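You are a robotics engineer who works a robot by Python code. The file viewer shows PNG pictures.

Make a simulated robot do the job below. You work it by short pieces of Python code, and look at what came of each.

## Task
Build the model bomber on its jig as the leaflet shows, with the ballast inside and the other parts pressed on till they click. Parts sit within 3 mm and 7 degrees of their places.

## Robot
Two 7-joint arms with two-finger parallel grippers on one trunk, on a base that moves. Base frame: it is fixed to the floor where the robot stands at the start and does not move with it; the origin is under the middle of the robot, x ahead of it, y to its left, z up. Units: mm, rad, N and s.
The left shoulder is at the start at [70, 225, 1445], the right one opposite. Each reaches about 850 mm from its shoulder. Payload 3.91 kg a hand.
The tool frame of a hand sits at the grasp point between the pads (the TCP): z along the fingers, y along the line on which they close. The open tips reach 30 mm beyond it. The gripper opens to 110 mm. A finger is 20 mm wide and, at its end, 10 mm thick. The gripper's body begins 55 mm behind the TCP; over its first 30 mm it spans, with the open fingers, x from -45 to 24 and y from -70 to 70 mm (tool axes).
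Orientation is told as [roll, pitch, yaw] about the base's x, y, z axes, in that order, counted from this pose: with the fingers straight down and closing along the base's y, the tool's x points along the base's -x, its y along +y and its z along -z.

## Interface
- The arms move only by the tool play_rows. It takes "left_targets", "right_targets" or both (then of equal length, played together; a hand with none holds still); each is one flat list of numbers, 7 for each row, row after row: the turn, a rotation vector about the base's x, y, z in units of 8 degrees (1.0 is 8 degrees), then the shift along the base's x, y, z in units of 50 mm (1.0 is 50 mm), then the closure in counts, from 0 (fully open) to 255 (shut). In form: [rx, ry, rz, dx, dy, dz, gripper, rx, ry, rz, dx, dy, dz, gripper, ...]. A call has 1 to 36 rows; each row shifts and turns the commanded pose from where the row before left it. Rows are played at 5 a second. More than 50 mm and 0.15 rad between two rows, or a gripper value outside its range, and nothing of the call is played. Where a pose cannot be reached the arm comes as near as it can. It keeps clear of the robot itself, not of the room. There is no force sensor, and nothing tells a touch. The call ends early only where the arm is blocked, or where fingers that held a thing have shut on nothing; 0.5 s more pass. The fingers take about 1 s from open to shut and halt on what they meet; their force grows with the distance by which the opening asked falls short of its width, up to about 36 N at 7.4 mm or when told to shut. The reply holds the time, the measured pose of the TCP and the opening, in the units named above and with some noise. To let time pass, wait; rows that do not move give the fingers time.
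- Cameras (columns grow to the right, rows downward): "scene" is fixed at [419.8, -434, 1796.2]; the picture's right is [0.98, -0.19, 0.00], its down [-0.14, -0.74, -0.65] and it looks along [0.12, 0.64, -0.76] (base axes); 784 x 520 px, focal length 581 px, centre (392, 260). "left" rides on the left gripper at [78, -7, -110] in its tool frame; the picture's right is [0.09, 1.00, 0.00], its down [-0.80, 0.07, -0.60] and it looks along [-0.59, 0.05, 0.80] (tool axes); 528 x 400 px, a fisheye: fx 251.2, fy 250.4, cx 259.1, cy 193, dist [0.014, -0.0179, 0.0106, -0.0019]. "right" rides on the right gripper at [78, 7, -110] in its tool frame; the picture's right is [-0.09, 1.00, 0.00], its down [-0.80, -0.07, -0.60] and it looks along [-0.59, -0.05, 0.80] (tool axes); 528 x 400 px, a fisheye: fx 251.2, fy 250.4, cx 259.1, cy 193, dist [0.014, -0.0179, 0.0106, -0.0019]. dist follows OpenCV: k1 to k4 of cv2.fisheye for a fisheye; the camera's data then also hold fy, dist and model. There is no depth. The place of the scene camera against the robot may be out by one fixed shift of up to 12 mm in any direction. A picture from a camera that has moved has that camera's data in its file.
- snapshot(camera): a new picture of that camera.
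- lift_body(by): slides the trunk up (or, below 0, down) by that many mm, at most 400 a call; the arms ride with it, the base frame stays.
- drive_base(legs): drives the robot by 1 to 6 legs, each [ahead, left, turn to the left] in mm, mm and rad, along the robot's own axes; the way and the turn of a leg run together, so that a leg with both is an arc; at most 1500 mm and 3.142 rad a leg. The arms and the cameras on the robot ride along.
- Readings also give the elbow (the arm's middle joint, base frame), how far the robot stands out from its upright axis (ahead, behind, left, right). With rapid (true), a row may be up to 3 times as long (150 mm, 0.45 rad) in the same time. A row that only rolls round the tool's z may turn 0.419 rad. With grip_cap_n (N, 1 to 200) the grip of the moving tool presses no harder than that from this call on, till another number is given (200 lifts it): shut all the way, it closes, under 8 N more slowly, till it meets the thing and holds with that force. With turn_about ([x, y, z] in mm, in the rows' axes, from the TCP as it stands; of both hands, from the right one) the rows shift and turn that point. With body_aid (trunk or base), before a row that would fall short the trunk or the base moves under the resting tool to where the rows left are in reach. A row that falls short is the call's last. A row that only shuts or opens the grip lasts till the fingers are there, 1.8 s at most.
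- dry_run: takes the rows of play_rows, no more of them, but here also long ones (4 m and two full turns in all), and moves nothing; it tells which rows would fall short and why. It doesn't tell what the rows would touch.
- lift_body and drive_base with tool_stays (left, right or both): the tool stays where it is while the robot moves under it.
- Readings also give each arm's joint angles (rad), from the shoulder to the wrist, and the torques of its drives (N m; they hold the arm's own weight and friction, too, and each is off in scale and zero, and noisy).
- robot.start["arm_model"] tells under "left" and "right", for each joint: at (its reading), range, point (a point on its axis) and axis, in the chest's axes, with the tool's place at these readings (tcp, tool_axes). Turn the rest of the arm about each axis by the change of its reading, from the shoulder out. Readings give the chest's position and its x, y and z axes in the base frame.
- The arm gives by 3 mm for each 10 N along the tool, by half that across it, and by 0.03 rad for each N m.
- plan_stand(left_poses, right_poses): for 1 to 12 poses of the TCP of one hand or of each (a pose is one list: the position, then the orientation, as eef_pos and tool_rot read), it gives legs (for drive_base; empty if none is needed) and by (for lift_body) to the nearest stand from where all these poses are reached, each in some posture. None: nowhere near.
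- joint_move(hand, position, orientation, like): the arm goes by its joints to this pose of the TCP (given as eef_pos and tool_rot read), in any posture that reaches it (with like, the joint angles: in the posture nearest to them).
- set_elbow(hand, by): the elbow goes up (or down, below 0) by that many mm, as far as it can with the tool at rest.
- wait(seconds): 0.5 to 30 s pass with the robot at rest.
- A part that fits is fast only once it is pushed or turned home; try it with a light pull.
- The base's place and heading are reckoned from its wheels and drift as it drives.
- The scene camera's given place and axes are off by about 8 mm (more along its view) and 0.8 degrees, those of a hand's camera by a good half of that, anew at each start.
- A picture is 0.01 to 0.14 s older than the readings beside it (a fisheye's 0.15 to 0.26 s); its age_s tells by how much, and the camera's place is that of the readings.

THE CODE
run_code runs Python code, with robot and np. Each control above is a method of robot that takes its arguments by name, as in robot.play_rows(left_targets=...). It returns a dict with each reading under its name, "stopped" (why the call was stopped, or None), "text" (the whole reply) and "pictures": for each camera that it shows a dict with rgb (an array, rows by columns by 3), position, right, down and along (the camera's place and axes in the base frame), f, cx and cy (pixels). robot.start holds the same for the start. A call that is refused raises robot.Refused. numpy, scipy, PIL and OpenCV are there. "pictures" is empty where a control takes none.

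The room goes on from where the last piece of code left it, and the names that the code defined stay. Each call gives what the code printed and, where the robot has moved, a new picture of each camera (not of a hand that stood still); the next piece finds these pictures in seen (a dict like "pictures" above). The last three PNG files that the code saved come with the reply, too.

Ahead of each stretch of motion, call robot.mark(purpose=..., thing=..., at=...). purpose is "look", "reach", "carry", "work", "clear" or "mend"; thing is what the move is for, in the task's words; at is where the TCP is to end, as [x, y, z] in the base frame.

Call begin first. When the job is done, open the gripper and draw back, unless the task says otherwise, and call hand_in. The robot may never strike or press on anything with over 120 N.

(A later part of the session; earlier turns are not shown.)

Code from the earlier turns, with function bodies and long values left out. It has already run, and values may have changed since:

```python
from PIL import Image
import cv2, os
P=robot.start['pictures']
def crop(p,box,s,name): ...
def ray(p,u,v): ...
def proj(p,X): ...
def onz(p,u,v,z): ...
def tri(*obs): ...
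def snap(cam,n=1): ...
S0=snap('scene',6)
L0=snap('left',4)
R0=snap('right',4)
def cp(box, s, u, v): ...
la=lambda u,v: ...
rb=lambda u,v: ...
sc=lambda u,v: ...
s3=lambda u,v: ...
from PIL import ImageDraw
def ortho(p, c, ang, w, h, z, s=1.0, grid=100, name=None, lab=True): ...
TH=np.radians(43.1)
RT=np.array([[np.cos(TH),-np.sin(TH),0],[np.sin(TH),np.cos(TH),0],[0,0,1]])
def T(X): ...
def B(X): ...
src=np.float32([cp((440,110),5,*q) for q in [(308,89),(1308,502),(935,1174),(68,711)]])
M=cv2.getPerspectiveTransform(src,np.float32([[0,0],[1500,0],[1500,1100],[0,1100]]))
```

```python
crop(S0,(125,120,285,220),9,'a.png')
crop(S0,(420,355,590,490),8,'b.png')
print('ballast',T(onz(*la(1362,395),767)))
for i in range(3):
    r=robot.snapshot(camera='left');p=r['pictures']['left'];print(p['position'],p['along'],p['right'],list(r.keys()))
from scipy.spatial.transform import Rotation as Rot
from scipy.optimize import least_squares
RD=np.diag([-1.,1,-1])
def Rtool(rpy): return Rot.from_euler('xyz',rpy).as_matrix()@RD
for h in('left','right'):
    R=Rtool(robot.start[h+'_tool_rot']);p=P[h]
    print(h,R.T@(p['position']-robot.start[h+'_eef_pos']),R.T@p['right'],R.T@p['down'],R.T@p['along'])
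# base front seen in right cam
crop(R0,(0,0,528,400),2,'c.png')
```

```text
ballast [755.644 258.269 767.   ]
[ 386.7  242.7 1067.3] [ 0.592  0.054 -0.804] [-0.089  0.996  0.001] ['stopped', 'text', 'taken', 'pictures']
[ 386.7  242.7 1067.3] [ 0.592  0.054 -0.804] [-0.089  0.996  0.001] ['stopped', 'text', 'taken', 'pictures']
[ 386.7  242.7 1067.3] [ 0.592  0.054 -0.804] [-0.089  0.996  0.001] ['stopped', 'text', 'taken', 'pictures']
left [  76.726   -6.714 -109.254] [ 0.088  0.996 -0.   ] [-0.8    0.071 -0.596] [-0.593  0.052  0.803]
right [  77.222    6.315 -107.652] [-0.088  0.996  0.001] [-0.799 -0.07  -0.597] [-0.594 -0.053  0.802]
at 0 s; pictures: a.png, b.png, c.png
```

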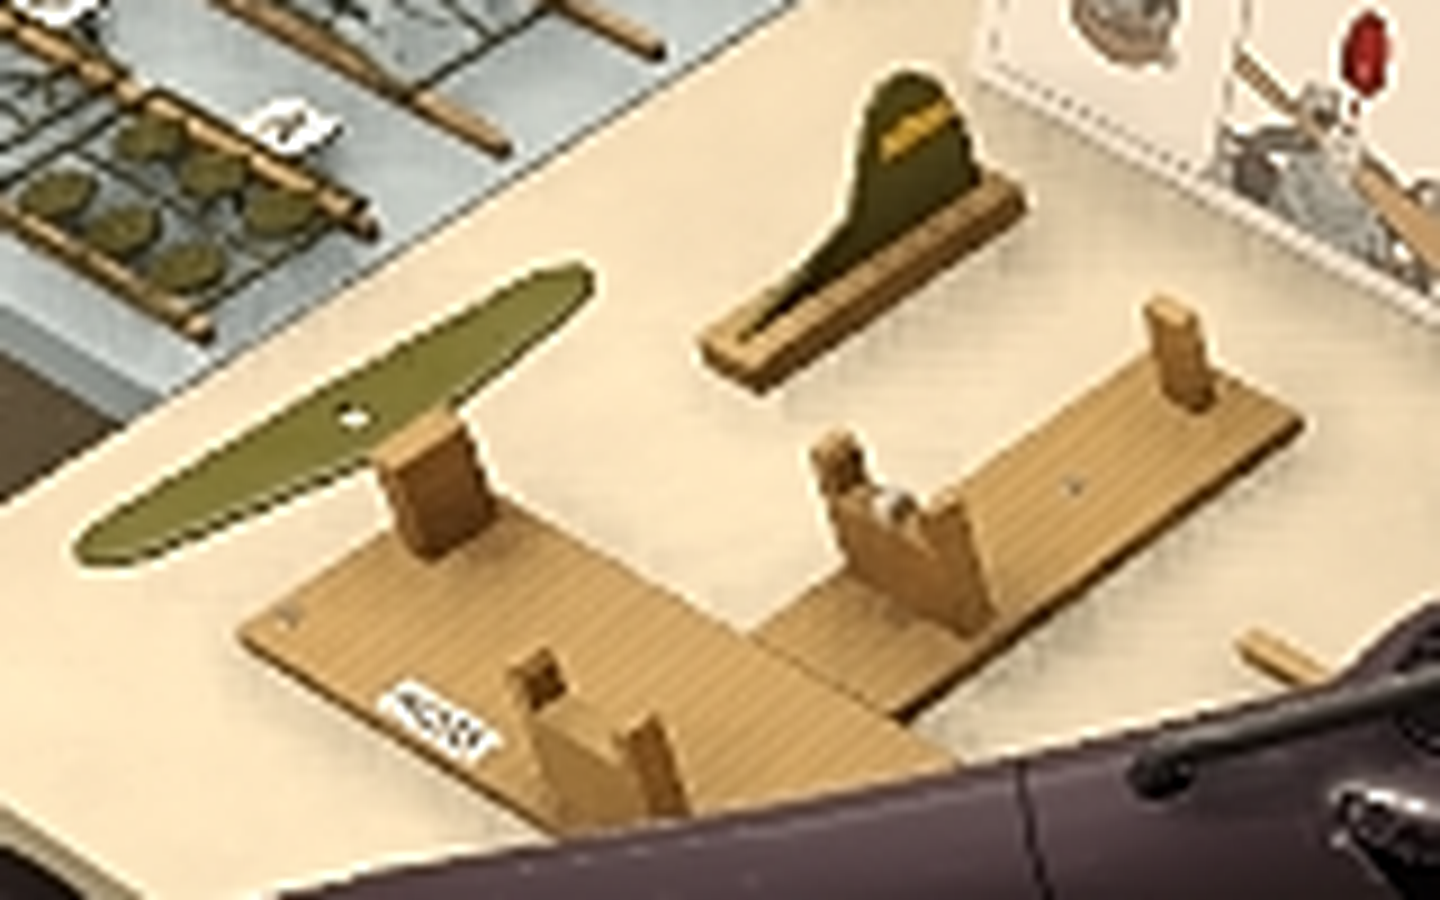

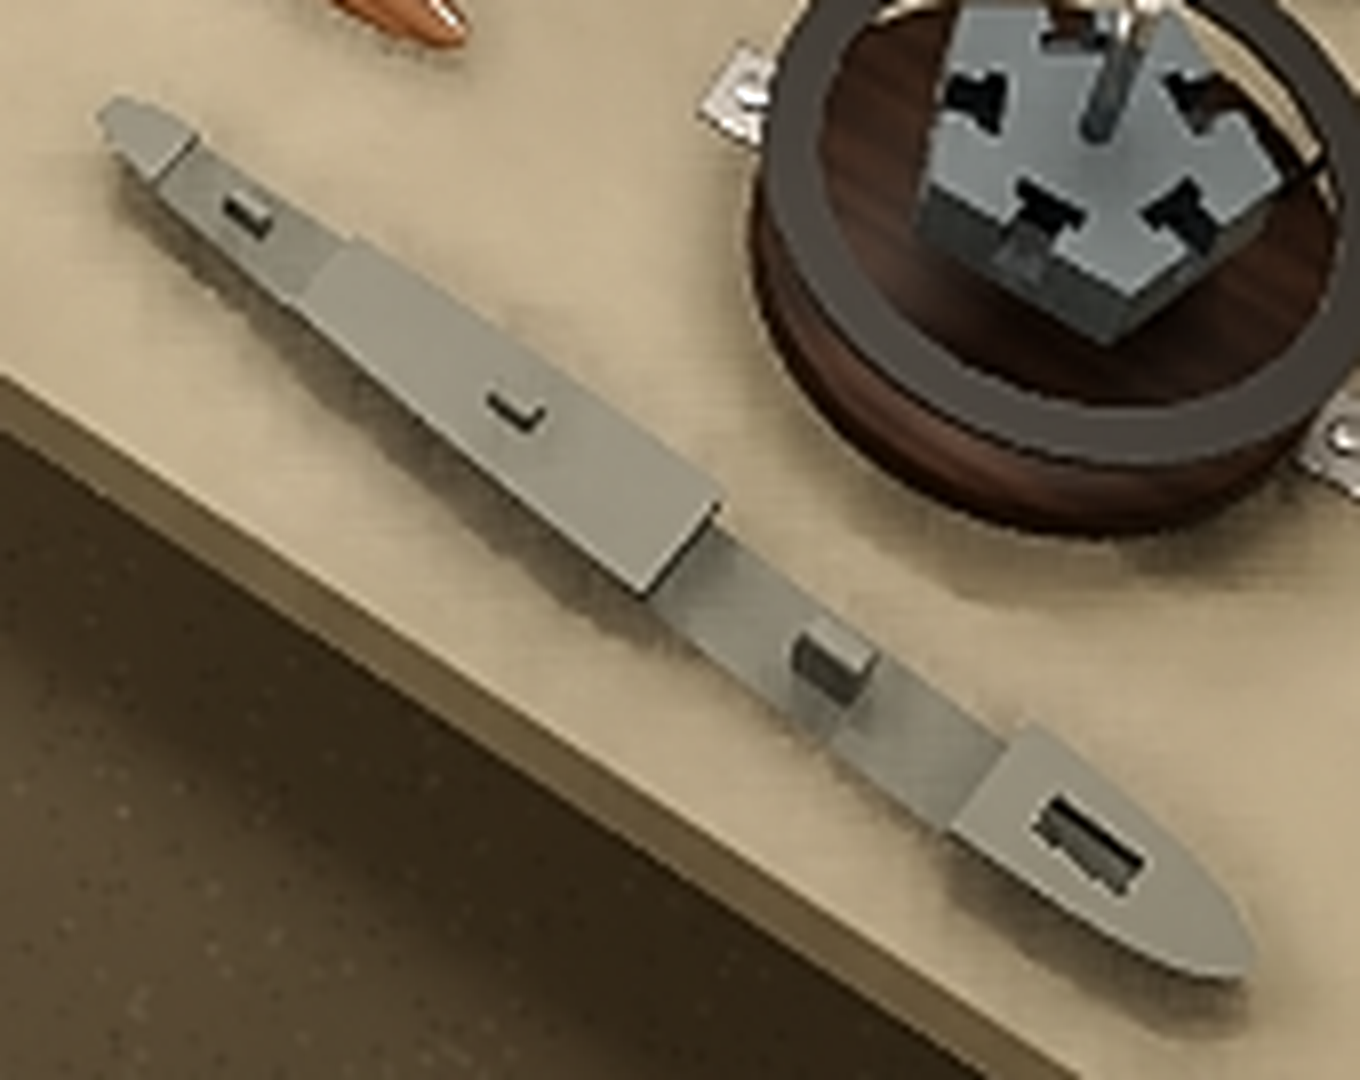

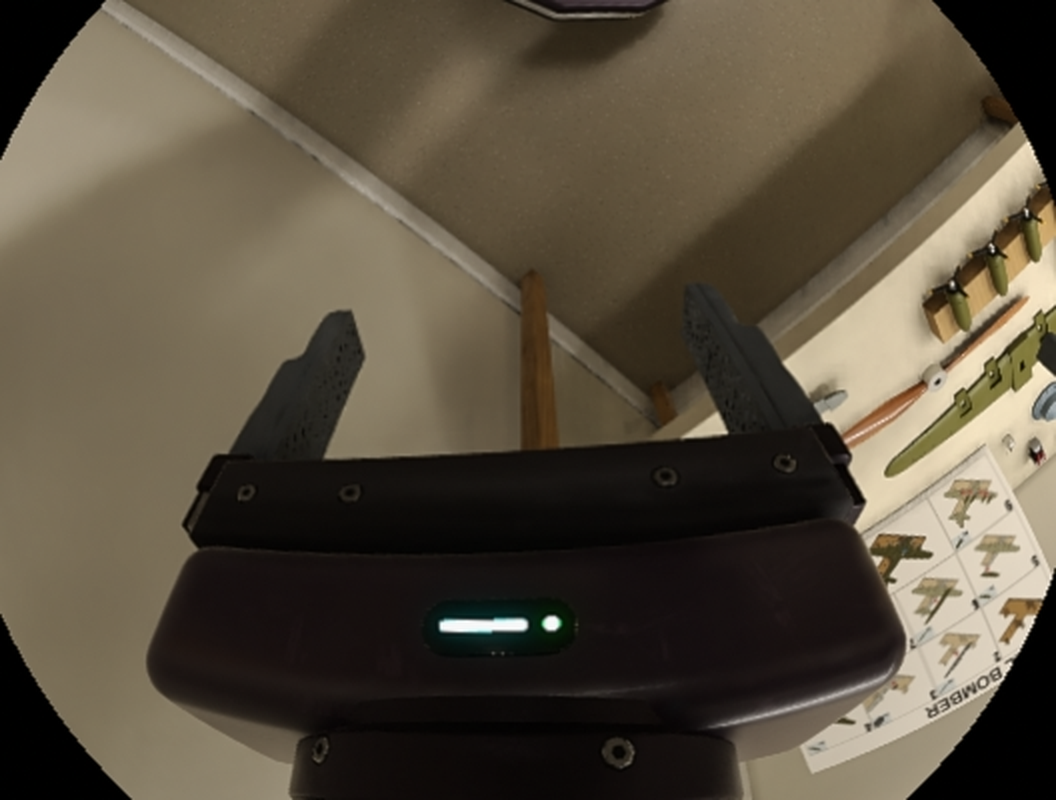

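```python
LAST=robot.start
def leg_to(a,l,head=TH):
    x,y,h=LAST['robot x, y, heading']
    d=B([a,l,0])[:2]-[x,y]; th=head-h
    an=-(h+th/2); k=1 if abs(th)<1e-6 else (th/2)/np.sin(th/2)
    v=k*np.array([[np.cos(an),-np.sin(an)],[np.sin(an),np.cos(an)]])@d
    return [float(v[0]),float(v[1]),float(th)]
def show(r):
    global LAST
    LAST=r
    print('t',r['time'],'stopped',r['stopped'])
    for h in('left','right'):
        print(h,T(r[h+'_eef_pos']),np.degrees(np.array(r[h+'_tool_rot'])-[0,0,TH]),'w',r[h+'_gripper_width'],'q',r[h+'_joint angles'],'tau',r[h+'_joint torques'],'elb',T(r[h+'_elbow']))
    x,y,hd=r['robot x, y, heading'];print('base',T([x,y,0])[:2],np.degrees(hd-TH),'chest z',r['chest position'][2],r['stands out'])
lg=leg_to(150,-290);print(lg)
robot.mark(purpose='reach',thing='lower fuselage half',at=B([569,-436,987]).tolist())
r=robot.drive_base(legs=[lg]);show(r);print(r['text'])
```

```text
[253.65904263386741, -220.13794748302638, 0.7562369076095561]
t 3.0 stopped None
left [611.273 -42.548 958.3  ] [ 0.057  0.172 -0.3  ] w 109.8 q [0.037, 0.0, 0.072, 1.597, -0.045, -1.632, -0.028] tau [8.43, 0.62, -0.31, 9.21, -0.03, -0.13, -0.15] elb [ 247.797  -64.935 1145.5  ]
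right [ 565.278 -434.753  984.5  ] [-0.057  0.    -0.472] w 110.0 q [-0.079, 0.005, -0.202, 1.796, -0.08, -1.717, 0.281] tau [5.31, -1.25, 0.34, 10.79, 0.13, -0.08, 0.08] elb [ 209.836 -511.633 1142.9  ]
base [ 145.266 -290.561] -0.2427569242144261 chest z 1443.7 [509.0, 265.0, 319.0, 280.0]
time: 3.0
left_eef_pos: [475.4, 386.6, 958.3]
left_tool_rot: [0.001, 0.003, 0.747]
left_gripper_width: 109.8
left_joint angles: [0.037, 0.0, 0.072, 1.597, -0.045, -1.632, -0.028]
left_joint torques: [8.43, 0.62, -0.31, 9.21, -0.03, -0.13, -0.15]
left_elbow: [225.3, 121.9, 1145.5]
right_eef_pos: [709.8, 68.8, 984.5]
right_tool_rot: [-0.001, 0.0, 0.744]
right_gripper_width: 110.0
right_joint angles: [-0.079, 0.005, -0.202, 1.796, -0.08, -1.717, 0.281]
right_joint torques: [5.31, -1.25, 0.34, 10.79, 0.13, -0.08, 0.08]
right_elbow: [502.8, -230.2, 1142.9]
trunk travel left (down, up): [-940.0, 0.0]
robot x, y, heading: [304.6, -112.9, 0.748]
stands out: [509.0, 265.0, 319.0, 280.0]
chest position: [306.4, -108.1, 1443.7]
chest axes: [[0.7346, 0.6785, -0.0032], [-0.6785, 0.7346, -0.0002], [0.0022, 0.0023, 1.0]]
at 3 s; pictures: scene, right, left
```

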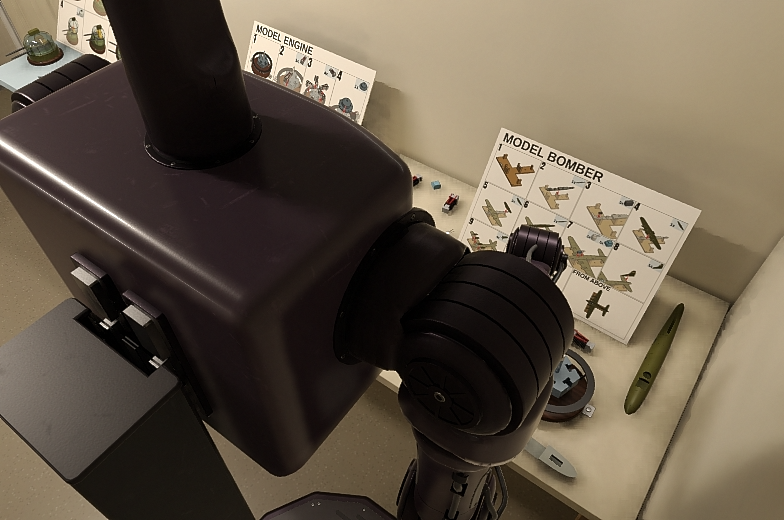

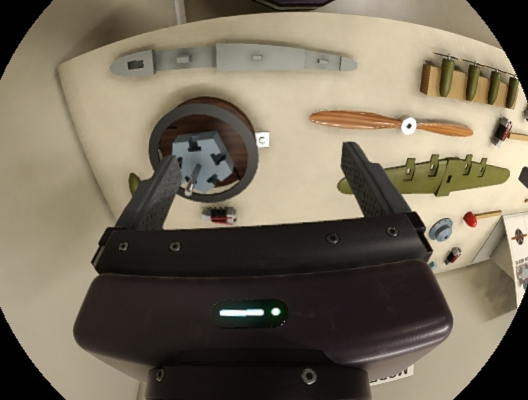

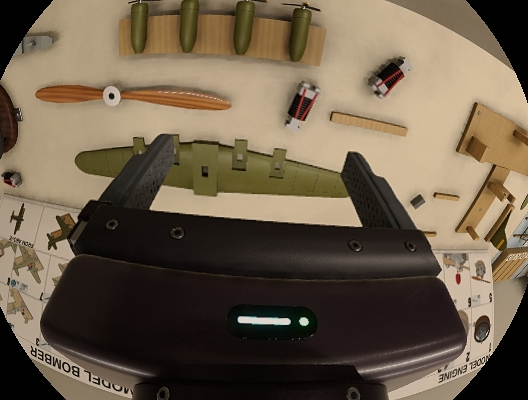

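```python
import pickle
DB={}  # name -> picture (+hand, stand)
STAND=1
L0.update(hand='left',stand=0,w=109.8);R0.update(hand='right',stand=0,w=110.);DB['L0']=L0;DB['R0']=R0
def take(name,n=4):
    h='left' if name[0]=='L' else 'right'
    p=snap(h,n);p.update(hand=h,stand=STAND,w=LAST[h+'_gripper_width'],read={k:v for k,v in LAST.items() if k not in('pictures','arm_model')});DB[name]=p
    pickle.dump(DB,open('db.pkl','wb'));return p
L1=take('L1');R1=take('R1')
for h,p in(('left',L1),('right',R1)):
    R=Rtool(LAST[h+'_tool_rot'])
    print(h,T(p['position']),T(seen[h]['position']),T(r['pictures'][h]['position']) if h in r['pictures'] else None,R.T@(p['position']-LAST[h+'_eef_pos']),R.T@p['right'],R.T@p['down'],R.T@p['along'])
print(np.linalg.norm(L1['position']-R1['position']),np.linalg.norm(L0['position']-R0['position']))
ortho(L1,B([700,0,0]),TH-np.pi/2,1400,600,760,1.1,100,'a.png')
ortho(R1,B([700,-300,0]),TH-np.pi/2,1000,600,760,1.5,100,'b.png')
```

```text
left [ 533.116  -47.475 1067.   ] [ 533.116  -47.475 1067.   ] None [  78.455   -5.228 -108.47 ] [0.087 0.996 0.001] [-0.801  0.07  -0.595] [-0.593  0.051  0.804]
right [ 485.602 -427.986 1095.5  ] [ 485.602 -427.986 1095.5  ] None [  79.729    5.999 -111.006] [-0.086  0.996  0.001] [-0.802 -0.069 -0.593] [-0.591 -0.052  0.805]
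384.52364036558276 385.5063942400956
at 3 s; pictures: a.png, b.png
```

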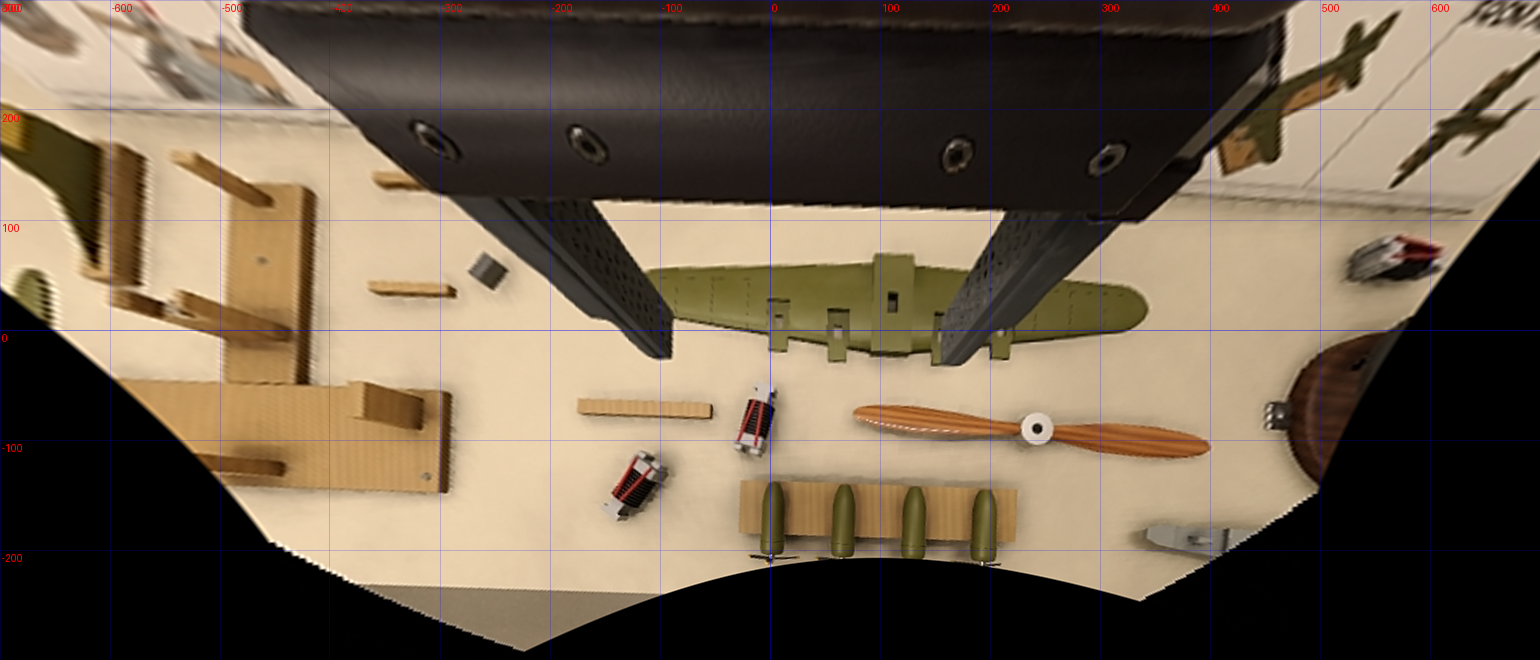

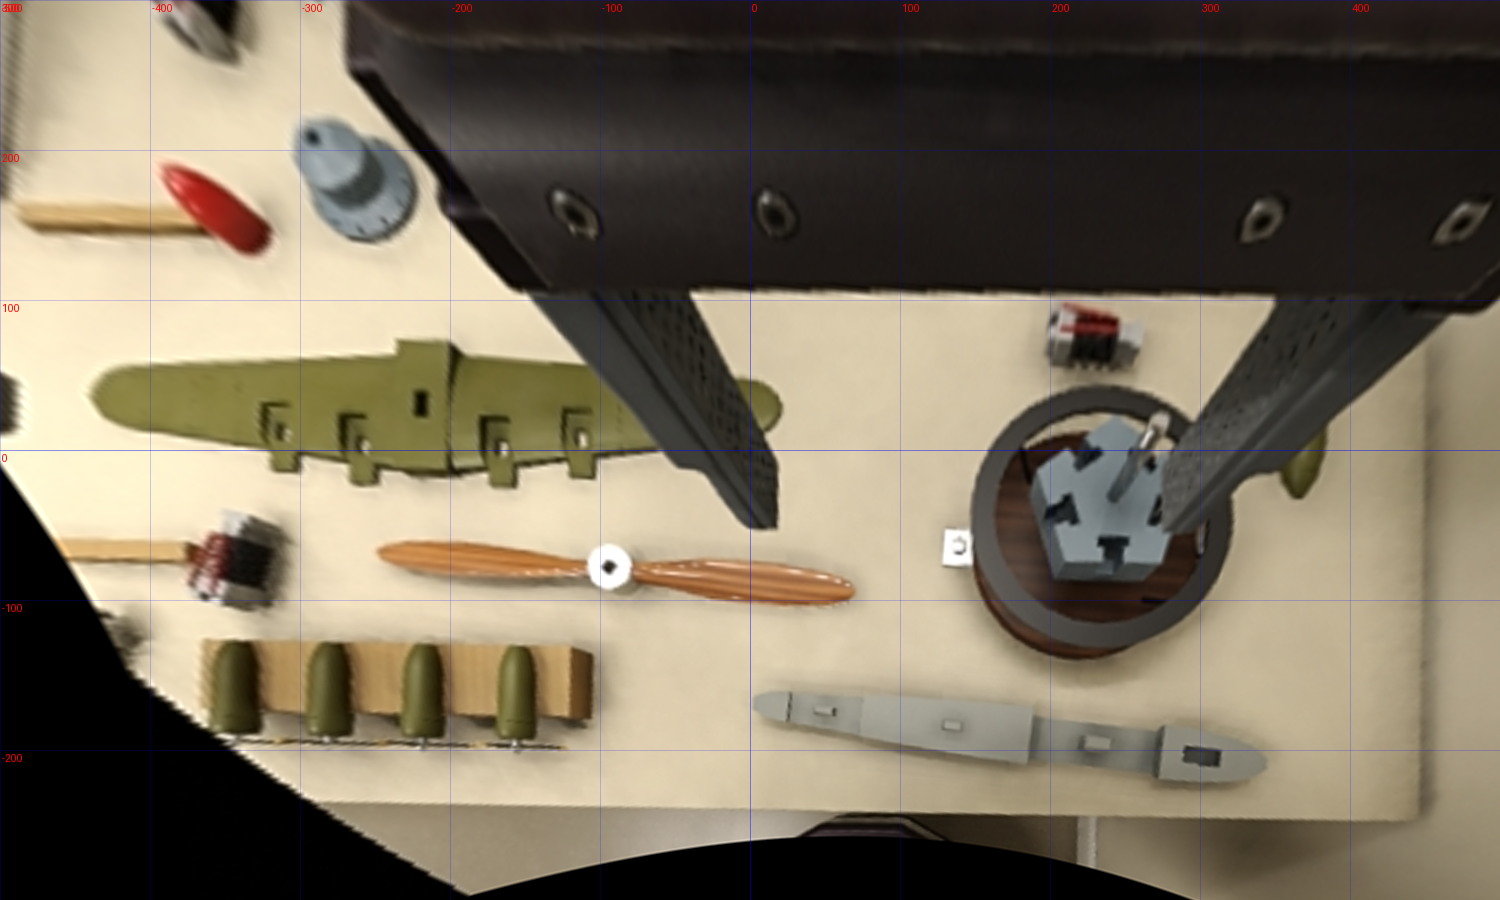

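```python
CAMP={'left':np.array([78.,-7,-110]),'right':np.array([78.,7,-110])}
def _orth(M):
    U,_,V=np.linalg.svd(M);return U@V
CAMR={'left':_orth(np.array([[0.0875,0.996,0],[-0.8005,0.0703,-0.595],[-0.5928,0.052,0.8036]]).T),
      'right':_orth(np.array([[-0.0875,0.996,0],[-0.8005,-0.0703,-0.595],[-0.5928,-0.052,0.8036]]).T)}
def tool_of(p,h=None):
    h=h or p['hand'];Rc=_orth(np.array([p['right'],p['down'],p['along']]).T);R=Rc@CAMR[h].T
    return T(p['position']-R@CAMP[h]),RT.T@R   # table frame
def Ry(yaw,pitch=0,roll=0): return Rot.from_euler('xyz',[roll,pitch,yaw],degrees=True).as_matrix()@RD
def eul(R): return Rot.from_matrix(R@RD).as_euler('xyz',degrees=True)
CMD={}
for h,p in(('left',L1),('right',R1)):
    X,R=tool_of(p);CMD[h]=[X,R,0.];print(h,X,eul(R))
def g_of(w): return float(np.clip(255*(1-w/110.),0,255))
from scipy.spatial.transform import Slerp
def path(h,wps,n=None,step=35.,astep=0.13,blend=True,ease=True):
    # wps: list of (pos,R,grip counts); None keeps the value
    pts=[list(CMD[h])]
    for w in wps: pts.append([np.array(w[0],float) if w[0] is not None else pts[-1][0], w[1] if w[1] is not None else pts[-1][1], w[2] if w[2] is not None else pts[-1][2]])
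    c=[0.]
    for a,b in zip(pts[:-1],pts[1:]):
        c.append(c[-1]+max(np.linalg.norm(b[0]-a[0])/step,Rot.from_matrix(b[1]@a[1].T).magnitude()/astep,1e-3))
    c=np.array(c);need=int(np.ceil(c[-1]+(1.0 if ease and c[-1]>1 else 0)))
    if n=='count': return need
    n=n or need
    w=np.ones(n)
    if ease and n>2: w[0]=w[-1]=0.5
    s=np.minimum(np.concatenate([[0],np.cumsum(w)])/w.sum()*c[-1],c[-1])
    X=np.stack([np.interp(s,c,[p[0][i] for p in pts]) for i in range(3)],1)
    if blend and len(pts)>2 and n>4: X[2:-2]=0.25*X[1:-3]+0.5*X[2:-2]+0.25*X[3:-1]
    Rs=Slerp(c,Rot.from_matrix([p[1] for p in pts]))(s).as_matrix()
    G=np.interp(s,c,[p[2] for p in pts])
    rows=[]
    for i in range(n):
        rv=B(Rot.from_matrix(Rs[i+1]@Rs[i].T).as_rotvec())/np.radians(8);d=B(X[i+1]-X[i])/50
        rows.append([*map(float,rv),*map(float,d),float(G[i+1])])
    return rows,pts[-1]
def move(left=None,right=None,dry=False,step=35.,astep=0.13,quiet=False,n=None,**kw):
    W={h:w for h,w in(('left',left),('right',right)) if w}
    n=n or max(path(h,w,'count',step,astep) for h,w in W.items())
    out={h:path(h,w,n,step,astep) for h,w in W.items()}
    args={h+'_targets':sum(o[0],[]) for h,o in out.items()}
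    if dry:
        r=robot.dry_run(**args);print(n,'rows:',r['text']);return r
    r=robot.play_rows(**args,**kw)
    for h,o in out.items(): CMD[h]=list(o[1])
    global LAST;LAST=r
    if r['stopped'] or not r['text'].startswith('time'): print('!!',r['stopped'],r['text'][:400])
    if not quiet:
        for h in W:
            s='%s t=%.1f cmd %s %s | read %s w %.1f'%(h,r['time'],CMD[h][0].round(1),eul(CMD[h][1]).round(2),T(r[h+'_eef_pos']).round(1),r[h+'_gripper_width'])
            if h in r['pictures']:
                X,R=tool_of(r['pictures'][h],h);s+=' | cam %s %s'%(X.round(1),eul(R).round(2))
            print(s);print('   q',r[h+'_joint angles'],'tau',r[h+'_joint torques'],'elb',T(r[h+'_elbow']).round(0),'trunk',r['trunk travel left (down, up)'][1])
    return r
def pose(X,R):
    return B(X).tolist()+Rot.from_matrix(RT@R@RD).as_euler('xyz').tolist()
def mark(purpose,thing,X): robot.mark(purpose=purpose,thing=thing,at=[round(float(v),1) for v in B(X)])
move(left=[([722,-103,880],Ry(89),0),([722,-103,792],None,0)],right=[([509,-474,880],Ry(83.8),g_of(60)),([509,-474,795],None,None)],dry=True)
print(robot.plan_stand(left_poses=[pose([722,-103,792],Ry(89))],right_poses=[pose([509,-474,795],Ry(84))])['text'])
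```

```text
left [610.799 -40.957 956.746] [-0.01   0.186 -0.341]
right [ 563.224 -435.717  985.282] [-0.087  0.169 -0.417]
16 rows: left hand would fall short: row 15, 16 (row 15: the arm is stretched; short by 20.0 mm and 0.0 rad; the last pose is in reach with the trunk moved by -150.0 mm; with body_aid the robot looks for a place from which the rows are in reach)
legs: [[75.0, 0.0, 0.0]]
by: -200.0
at 3 s; pictures: scene
```

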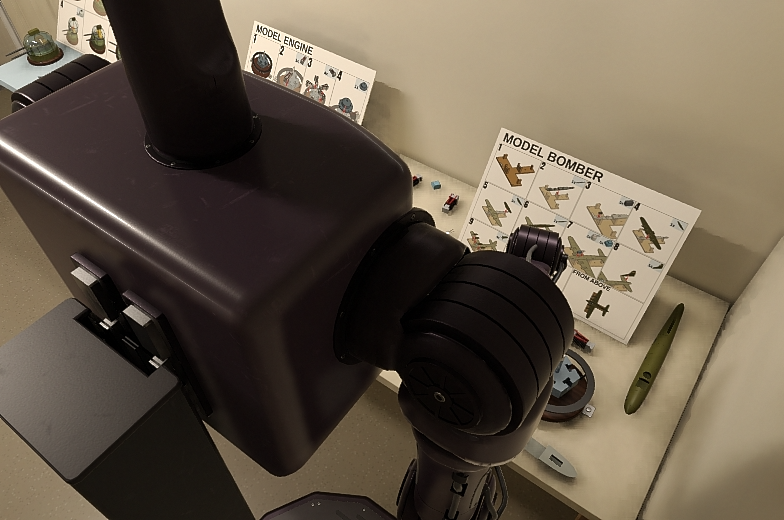

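```python
mark('reach','lower fuselage half (right hand) and wing (left hand)',[509,-474,870])
move(left=[([722,-103,990],Ry(89),0)],right=[([509,-474,990],Ry(83.8),g_of(60))])
L2=take('L2');R2=take('R2')
r=robot.lift_body(by=-120);show(r)
L3=take('L3');R3=take('R3')
for h in CMD: CMD[h][0]=CMD[h][0]+[0,0,-120]
for p in(L2,L3,R2,R3):
    X,R=tool_of(p);print(X,eul(R))
crop(L2,(0,0,528,400),2,'a.png');crop(R2,(0,0,528,400),2,'b.png')
```

```text
left t=5.8 cmd [ 722. -103.  990.] [ 0.  0. 89.] | read [633.  -54.3 963.7] w 109.8
   q [0.112, 0.01, -0.003, 1.534, 0.119, -1.646, 0.208] tau [9.87, 0.2, -0.44, 8.65, -0.03, -0.05, -0.11] elb [ 270.  -63. 1148.] trunk 0.0
right t=5.8 cmd [ 509. -474.  990.] [ 0.   0.  83.8] | read [ 555.6 -440.3  987.2] w 100.1
   q [-0.091, -0.087, -0.038, 1.801, -0.579, -1.742, 0.424] tau [5.11, -2.44, -0.56, 10.37, 0.17, -0.14, 0.09] elb [ 207. -489. 1144.] trunk 0.0
t 7.8 stopped None
left [632.873 -53.858 844.8  ] [ 0.115  0.115 18.264] w 109.8 q [0.112, 0.007, 0.009, 1.534, 0.065, -1.646, 0.25] tau [10.11, -0.43, -0.06, 8.84, 0.03, 0.02, -0.17] elb [ 270.186  -61.645 1028.1  ]
right [ 554.5   -440.416  868.6  ] [-0.172  0.344  9.899] w 100.1 q [-0.089, -0.091, -0.033, 1.801, -0.592, -1.745, 0.429] tau [5.95, -1.51, -0.57, 9.85, 0.19, 0.02, 0.07] elb [ 207.534 -487.018 1024.7  ]
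base [ 145.266 -290.561] -0.2427569242144261 chest z 1324.0 [534.0, 265.0, 306.0, 284.0]
[631.898 -54.039 964.098] [ 0.109  0.158 18.181]
[632.529 -55.155 843.559] [ 0.134  0.189 18.266]
[ 554.347 -441.303  986.903] [-0.176  0.309  9.95 ]
[ 554.654 -442.051  867.905] [-0.099  0.3    9.907]
at 8 s; pictures: scene, right, left, a.png, b.png
```

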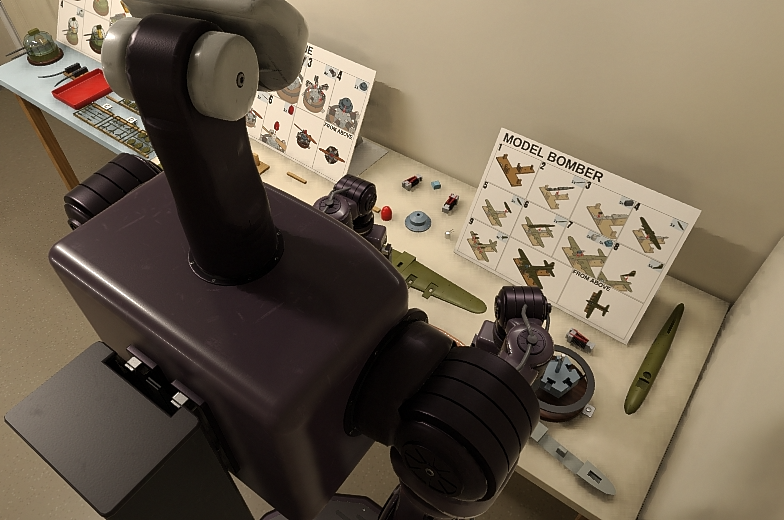

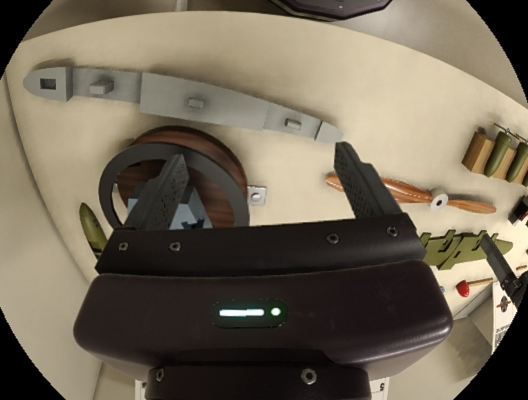

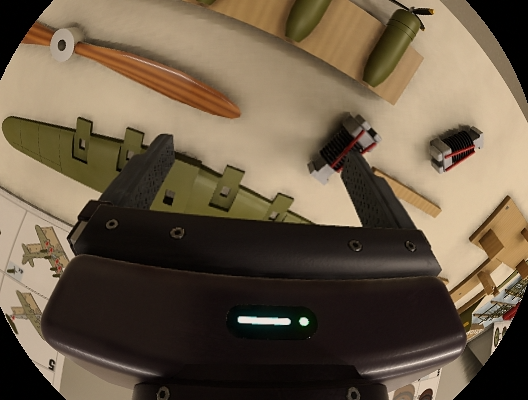

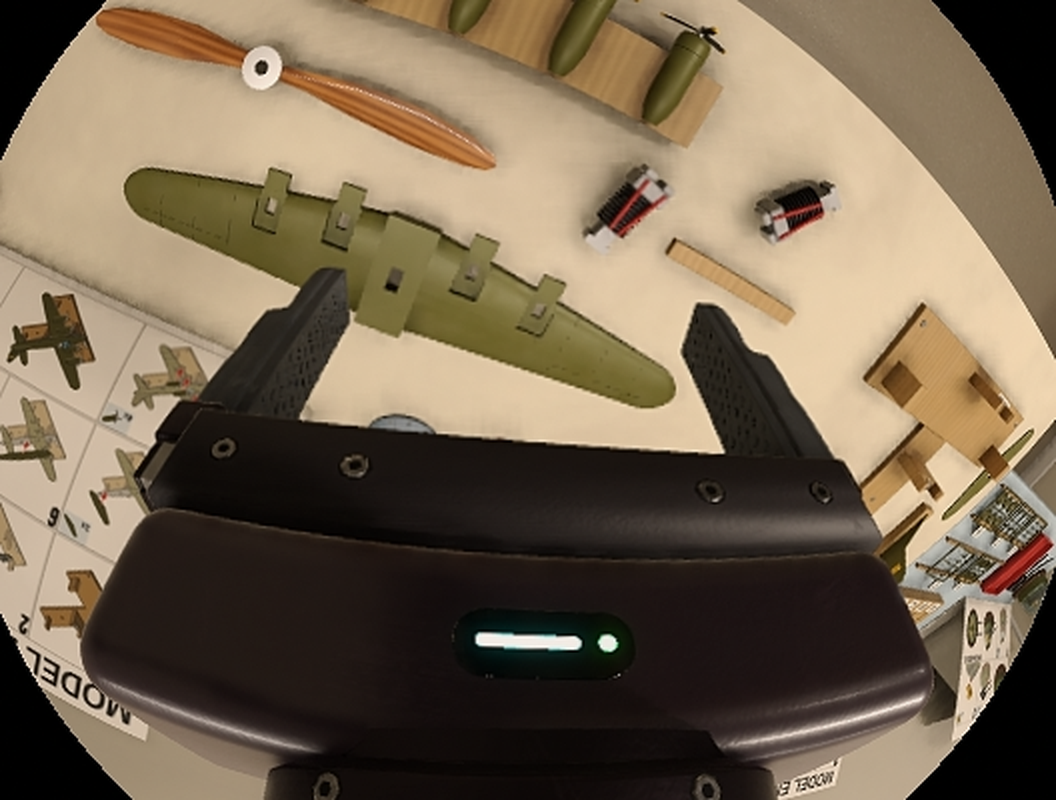

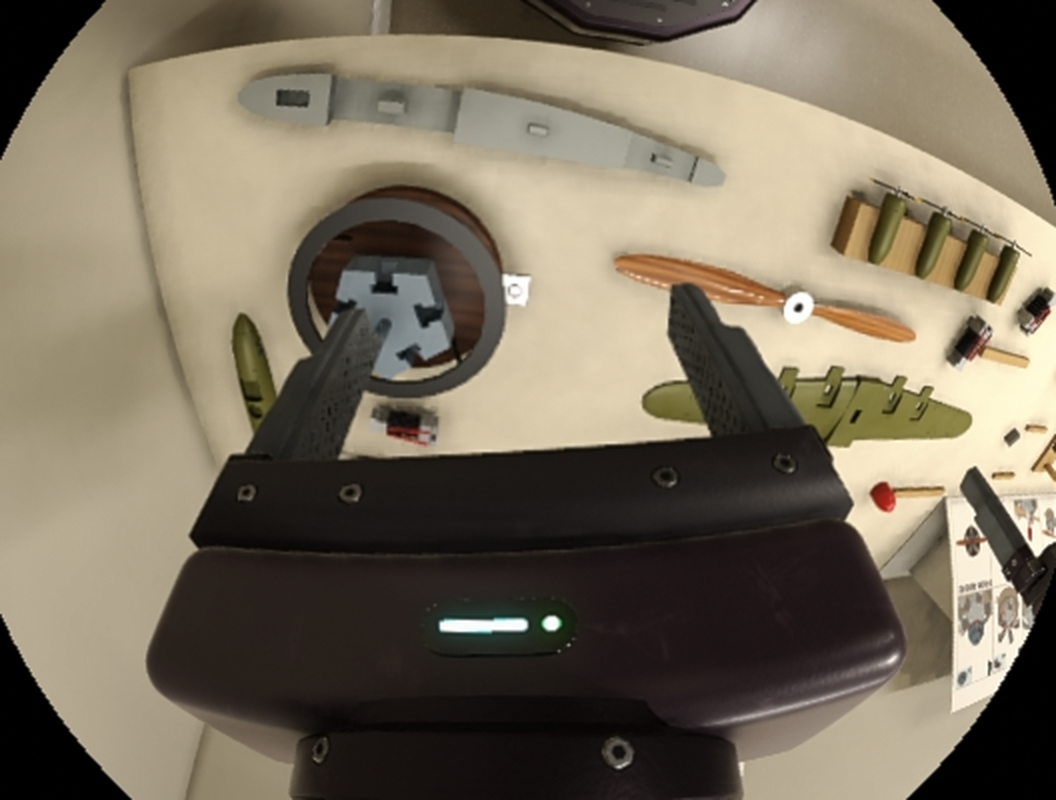

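```python
print(L2['read']['text']); print([k for k in L2['read']])
```

```text
time: 5.8
left_eef_pos: [499.3, 392.9, 963.7]
left_tool_rot: [0.002, 0.002, 1.071]
left_gripper_width: 109.8
left_joint angles: [0.112, 0.01, -0.003, 1.534, 0.119, -1.646, 0.208]
left_joint torques: [9.87, 0.2, -0.44, 8.65, -0.03, -0.05, -0.11]
left_elbow: [239.5, 138.5, 1148.1]
right_eef_pos: [706.5, 58.1, 987.2]
right_tool_rot: [-0.005, 0.006, 0.925]
right_gripper_width: 100.1
right_joint angles: [-0.091, -0.087, -0.038, 1.801, -0.579, -1.742, 0.424]
right_joint torques: [5.11, -2.44, -0.56, 10.37, 0.17, -0.14, 0.09]
right_elbow: [485.9, -215.7, 1144.1]
right hand out of reach, approached as far as the arm can: row 3 (row 3: the arm would meet the robot's body; short by 6.0 mm and 0.122 rad)
left joints allow a turn about the tool's z of: [4.538, -3.84]
right joints allow a turn about the tool's z of: [3.84, 0.0]
trunk travel left (down, up): [-940.0, 0.0]
robot x, y, heading: [304.6, -112.9, 0.748]
stands out: [534.0, 265.0, 306.0, 284.0]
chest position: [306.0, -108.4, 1443.2]
chest axes: [[0.7346, 0.6785, -0.0028], [-0.6785, 0.7346, -0.0003], [0.0019, 0.0021, 1.0]]
['stopped', 'text', 'time', 'left_eef_pos', 'left_tool_rot', 'left_gripper_width', 'left_joint angles', 'left_joint torques', 'left_elbow', 'right_eef_pos', 'right_tool_rot', 'right_gripper_width', 'right_joint angles', 'right_joint torques', 'right_elbow', 'right hand out of reach, approached as far as the arm can', "left joints allow a turn about the tool's z of", "right joints allow a turn about the tool's z of", 'trunk travel left (down, up)', 'robot x, y, heading', 'stands out', 'chest position', 'chest axes']
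at 8 s; pictures: none, as the robot has not moved
```

```python
for h,p in(('left',L3),('right',R3)):
    X,R=tool_of(p);CMD[h]=[X,R,g_of(LAST[h+'_gripper_width']) if h=='right' else 0.]
print(LAST['text'])
_move=move
def move(left=None,right=None,dry=False,force=False,**kw):
    k2={k:v for k,v in kw.items() if k in('step','astep','n')}
    d=_move(left,right,dry=True,**k2)
    if dry: return d
    if 'short' in d['text'] and 'would fall short' in d['text'] and not d['text'].lower().startswith('no') and not force: raise RuntimeError('dry run fails')
    r=_move(left,right,**kw)
    extra=[l for l in r['text'].split('\n') if not l.startswith(('time','left_','right_','trunk','robot x','stands','chest'))]
    if extra: print('EXTRA',extra)
    if r['stopped'] or any('out of reach' in l for l in extra): raise RuntimeError('ended early')
    return r
for z in(865,850,840):
    move(right=[([509,-474,z],Ry(83.8),g_of(60))],dry=True)
move(right=[([535,-452,845],Ry(10),g_of(80)),([509,-474,840],Ry(83.8),g_of(60))],dry=True)
move(left=[([722,-103,850],Ry(89),0)],dry=True)
```

```text
time: 7.8
left_eef_pos: [498.9, 393.1, 844.8]
left_tool_rot: [0.002, 0.002, 1.071]
left_gripper_width: 109.8
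left_joint angles: [0.112, 0.007, 0.009, 1.534, 0.065, -1.646, 0.25]
left_joint torques: [10.11, -0.43, -0.06, 8.84, 0.03, 0.02, -0.17]
left_elbow: [239.4, 139.6, 1028.1]
right_eef_pos: [705.8, 57.3, 868.6]
right_tool_rot: [-0.003, 0.006, 0.925]
right_gripper_width: 100.1
right_joint angles: [-0.089, -0.091, -0.033, 1.801, -0.592, -1.745, 0.429]
right_joint torques: [5.95, -1.51, -0.57, 9.85, 0.19, 0.02, 0.07]
right_elbow: [484.3, -213.8, 1024.7]
trunk travel left (down, up): [-820.0, 120.0]
robot x, y, heading: [304.6, -112.9, 0.748]
stands out: [534.0, 265.0, 306.0, 284.0]
chest position: [304.7, -108.5, 1324.0]
chest axes: [[0.7346, 0.6785, -0.0028], [-0.6785, 0.7346, -0.0004], [0.0018, 0.0022, 1.0]]
11 rows: right hand would fall short: row 1, 2, 3, 4, 5, 6, 7, 8, 9, 10, 11 (row 1: the arm would meet the robot's body; short by 2.0 mm and 0.052 rad; another posture of the arm reaches the last pose; with body_aid the robot looks for a place from which the rows are in reach)
11 rows: right hand would fall short: row 2, 3, 4, 5, 6, 7, 8, 9, 10, 11 (row 2: the arm would meet the robot's body; short by 6.0 mm and 0.122 rad; another posture of the arm reaches the last pose; with body_aid the robot looks for a place from which the rows are in reach)
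11 rows: right hand would fall short: row 2, 3, 4, 5, 6, 7, 8, 9, 10, 11 (row 2: the arm would meet the robot's body; short by 6.0 mm and 0.122 rad; another posture of the arm reaches the last pose; with body_aid the robot looks for a place from which the rows are in reach)
12 rows: every row is in reach
11 rows: every row is in reach
at 8 s; pictures: scene
```

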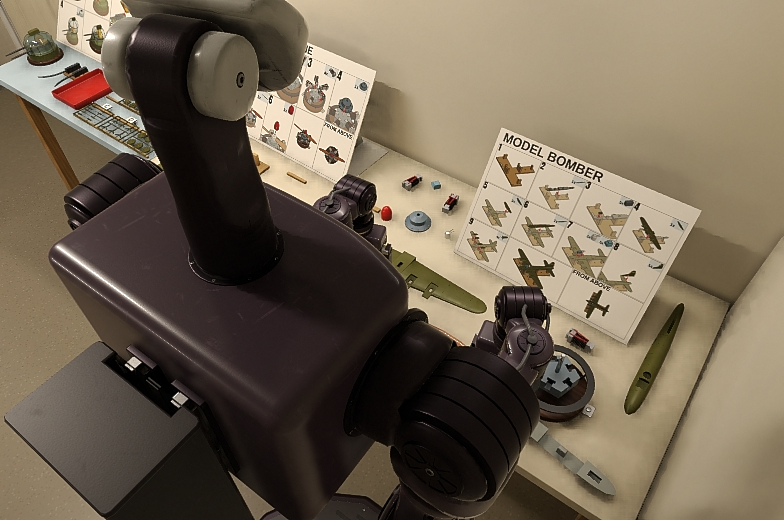

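```python
def gcrop(p,box,s,name=None,g=10,gamma=1.0,pts=None,lines=None):
    a=p['rgb'] if isinstance(p,dict) else p
    a=(255*(a/255.)**gamma).astype(np.uint8)
    im=Image.fromarray(a).crop(box);im=im.resize((int(im.width*s),int(im.height*s)),Image.BICUBIC)
    d=ImageDraw.Draw(im,'RGBA');f=lambda u,v:((u-box[0]+.5)*s-.5,(v-box[1]+.5)*s-.5)
    if g:
        for u in range(-(-box[0]//g)*g,box[2],g):
            x=f(u,0)[0];d.line([(x,0),(x,im.height)],fill=(0,100,255,45));d.text((x+2,1),str(u),fill=(255,0,0,255))
        for v in range(-(-box[1]//g)*g,box[3],g):
            y=f(0,v)[1];d.line([(0,y),(im.width,y)],fill=(0,100,255,45));d.text((1,y+1),str(v),fill=(255,0,0,255))
    if pts is not None:
        for u,v in pts:
            x,y=f(u,v);d.ellipse([x-2,y-2,x+2,y+2],fill=(255,0,0,255))
    if lines is not None:
        for L in lines:
            col=(255,0,0,200)
            if isinstance(L,tuple): L,col=L
            d.line([f(u,v) for u,v in L],fill=col,width=1)
    if name: im.save(name)
    return im
def sheet(ims,name,cols=2):
    w=max(i.width for i in ims);h=max(i.height for i in ims);rows=-(-len(ims)//cols)
    S=Image.new('RGB',(w*cols,h*rows),'white')
    for k,i in enumerate(ims): S.paste(i,((k%cols)*w,(k//cols)*h))
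    S.save(name)
sheet([gcrop(L0,(115,120,195,200),9,gamma=.6),gcrop(L2,(325,140,405,220),9,gamma=.6),gcrop(R0,(125,145,205,225),9,gamma=.6),gcrop(R1,(325,130,405,210),9,gamma=.6)],'a.png')
```

```text
at 8 s; pictures: a.png
```

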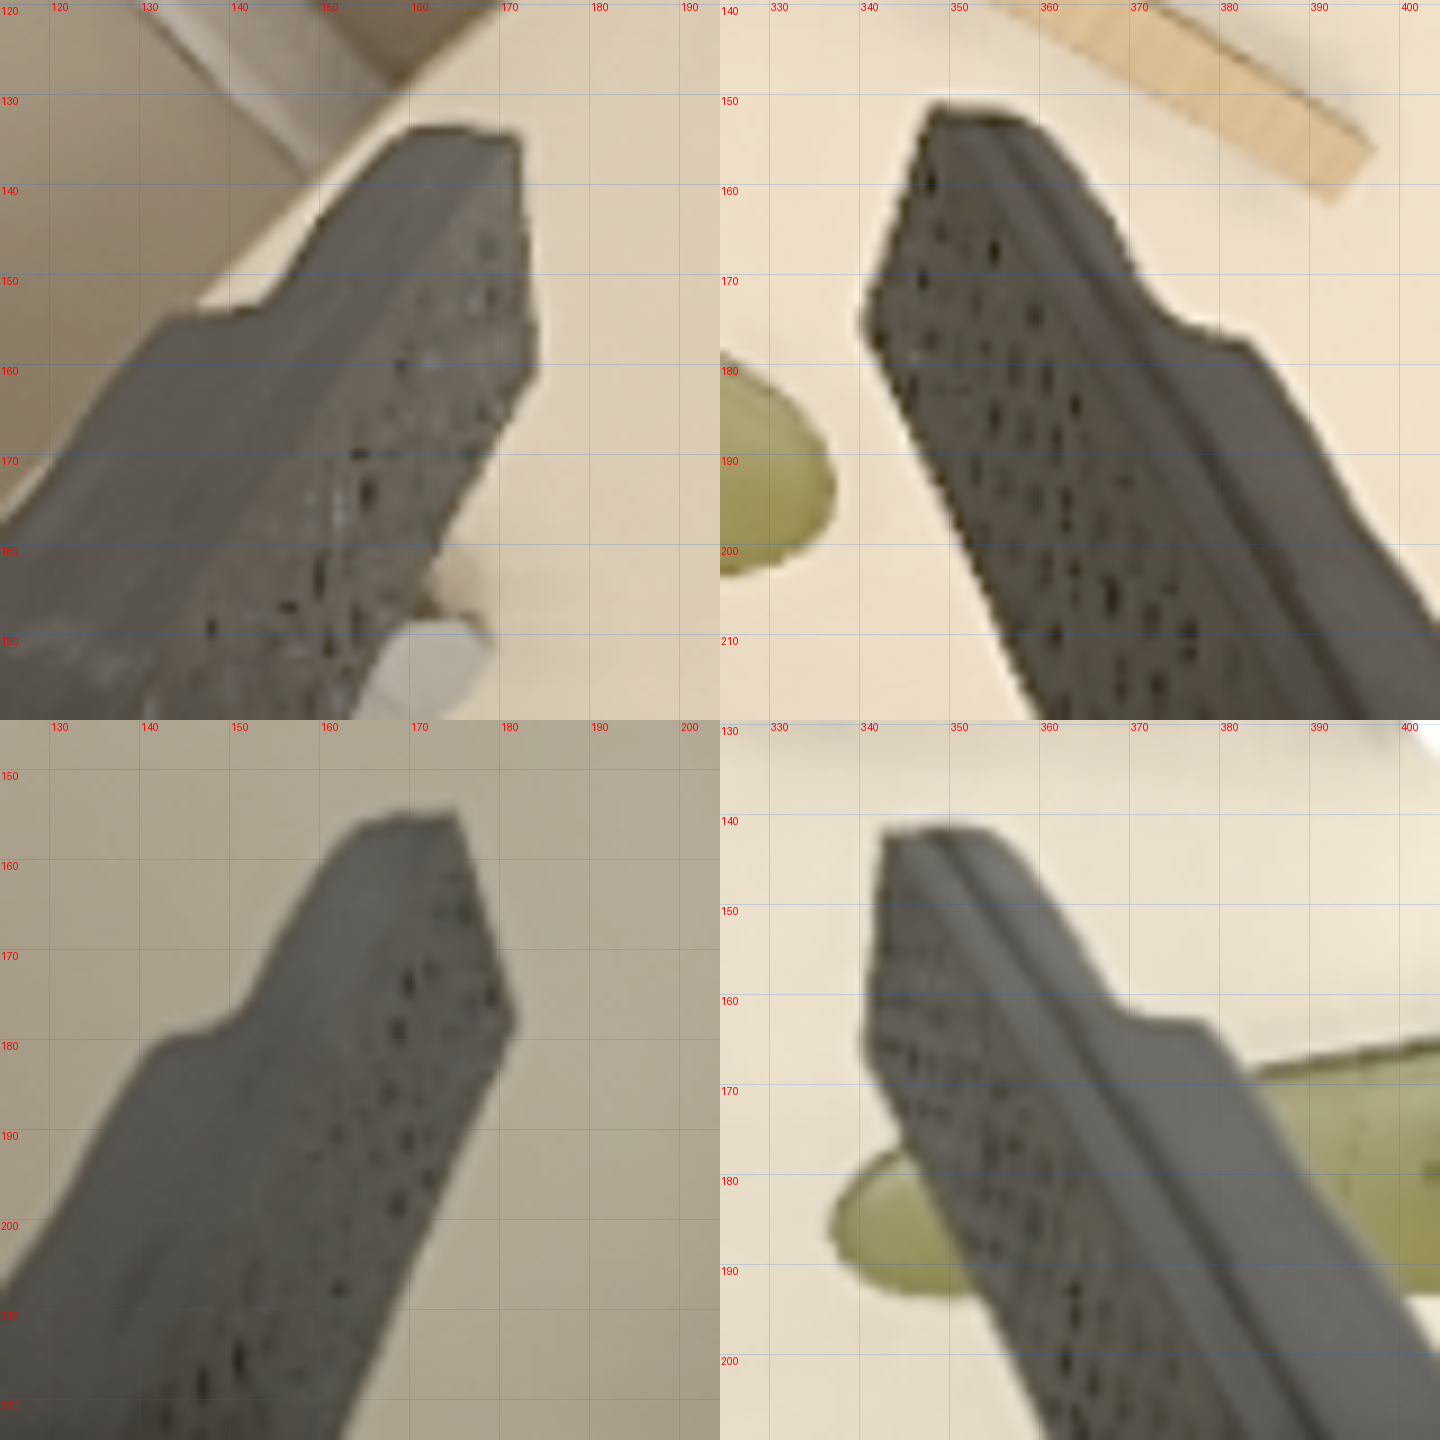

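```python
from scipy.ndimage import map_coordinates, gaussian_filter, gaussian_filter1d
HE={'left':np.zeros(6),'right':np.zeros(6)}   # mount corrections: shift (tool axes), rotvec (tool axes)
INTR={k:L0[k] for k in('f','fy','cx','cy','dist','model')}
def mkcam(pos,Rc,rgb=None):
    d=dict(INTR);d.update(position=pos,right=Rc[:,0],down=Rc[:,1],along=Rc[:,2],rgb=rgb);return d
def camtool(h,he=None,rgb=None):
    he=HE[h] if he is None else he
    return mkcam(CAMP[h]+he[:3],Rot.from_rotvec(he[3:]).as_matrix()@CAMR[h],rgb)
def edgepts(rgb,uv,rng=3.,pol=0,minmag=3.):
    # uv: polyline samples; returns edge points, normals, strengths (colour gradient; pol=+1: brighter along normal)
    t=np.gradient(uv,axis=0);t/=np.linalg.norm(t,axis=1)[:,None];n=np.stack([-t[:,1],t[:,0]],1)
    s=np.arange(-rng-1.5,rng+1.51,0.1);img=rgb.astype(float)
    Q=uv[:,None,:]+s[None,:,None]*n[:,None,:]
    V=np.mean([np.stack([map_coordinates(img[...,c],[Q[...,1]+k*t[:,None,1],Q[...,0]+k*t[:,None,0]],order=1,mode='nearest') for c in range(3)],-1) for k in(-.7,0,.7)],0)
    G=gaussian_filter1d(V,5,axis=1,order=1)*10
    M=np.linalg.norm(G,axis=2)/np.sqrt(3)
    if pol: M=M*(np.sign(G.sum(2))==pol)
    M[:,:15]=0;M[:,-15:]=0
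    i=M.argmax(1);m=M.max(1);ok=(m>minmag)&(i>15)&(i<len(s)-16)
    return uv+s[i][:,None]*n,n,ok
def seg(a,b,n=10,m=0.12): return np.array(a,float)+(np.array(b,float)-a)*np.linspace(m,1-m,n)[:,None]
sheet([gcrop(p,(int(u)-12,int(v)-12,int(u)+12,int(v)+12),14,gamma=.5,g=4) for p,uvs in((L1,[(111.5,223.5),(177,232),(354.5,245),(410,246)]),(R1,[(123,246),(175,246),(332.5,238),(392,231)])) for u,v in uvs],'a.png',4)
PADC={'left':[(172.5,134.0),(174.4,160.7),(347.9,150.7),(339.9,175.5)],'right':[(175.2,154.3),(182.1,178.3),(342.5,141.4),(340.2,166.8)]}
def padc(px,w=110): return np.array([[px,-w/2,30],[-px,-w/2,30],[px,w/2,30],[-px,w/2,30]])
for h in HE:
    f=lambda x:np.r_[(proj(camtool(h,x[:6]),padc(x[6]))-PADC[h]).ravel()/0.3,x[:3]/3,x[3:6]/0.005,(x[6]-10)/1]
    s=least_squares(f,np.r_[np.zeros(6),10]);print(h,s.x[:3],np.degrees(s.x[3:6]),s.x[6],s.fun[:8]*.3);HE[h]=s.x[:6]
```

```text
left [-5.738 -0.021  1.972] [ 0.323 -0.121 -0.71 ] 9.527276996231114 [-0.077  0.141  0.112  0.124 -0.143 -0.183  0.134 -0.06 ]
right [ 0.861  0.085 -3.581] [ 0.033 -0.021 -0.061] 9.634536735437374 [-0.043  0.025  0.011  0.005  0.027 -0.025  0.007  0.003]
at 8 s; pictures: a.png
```

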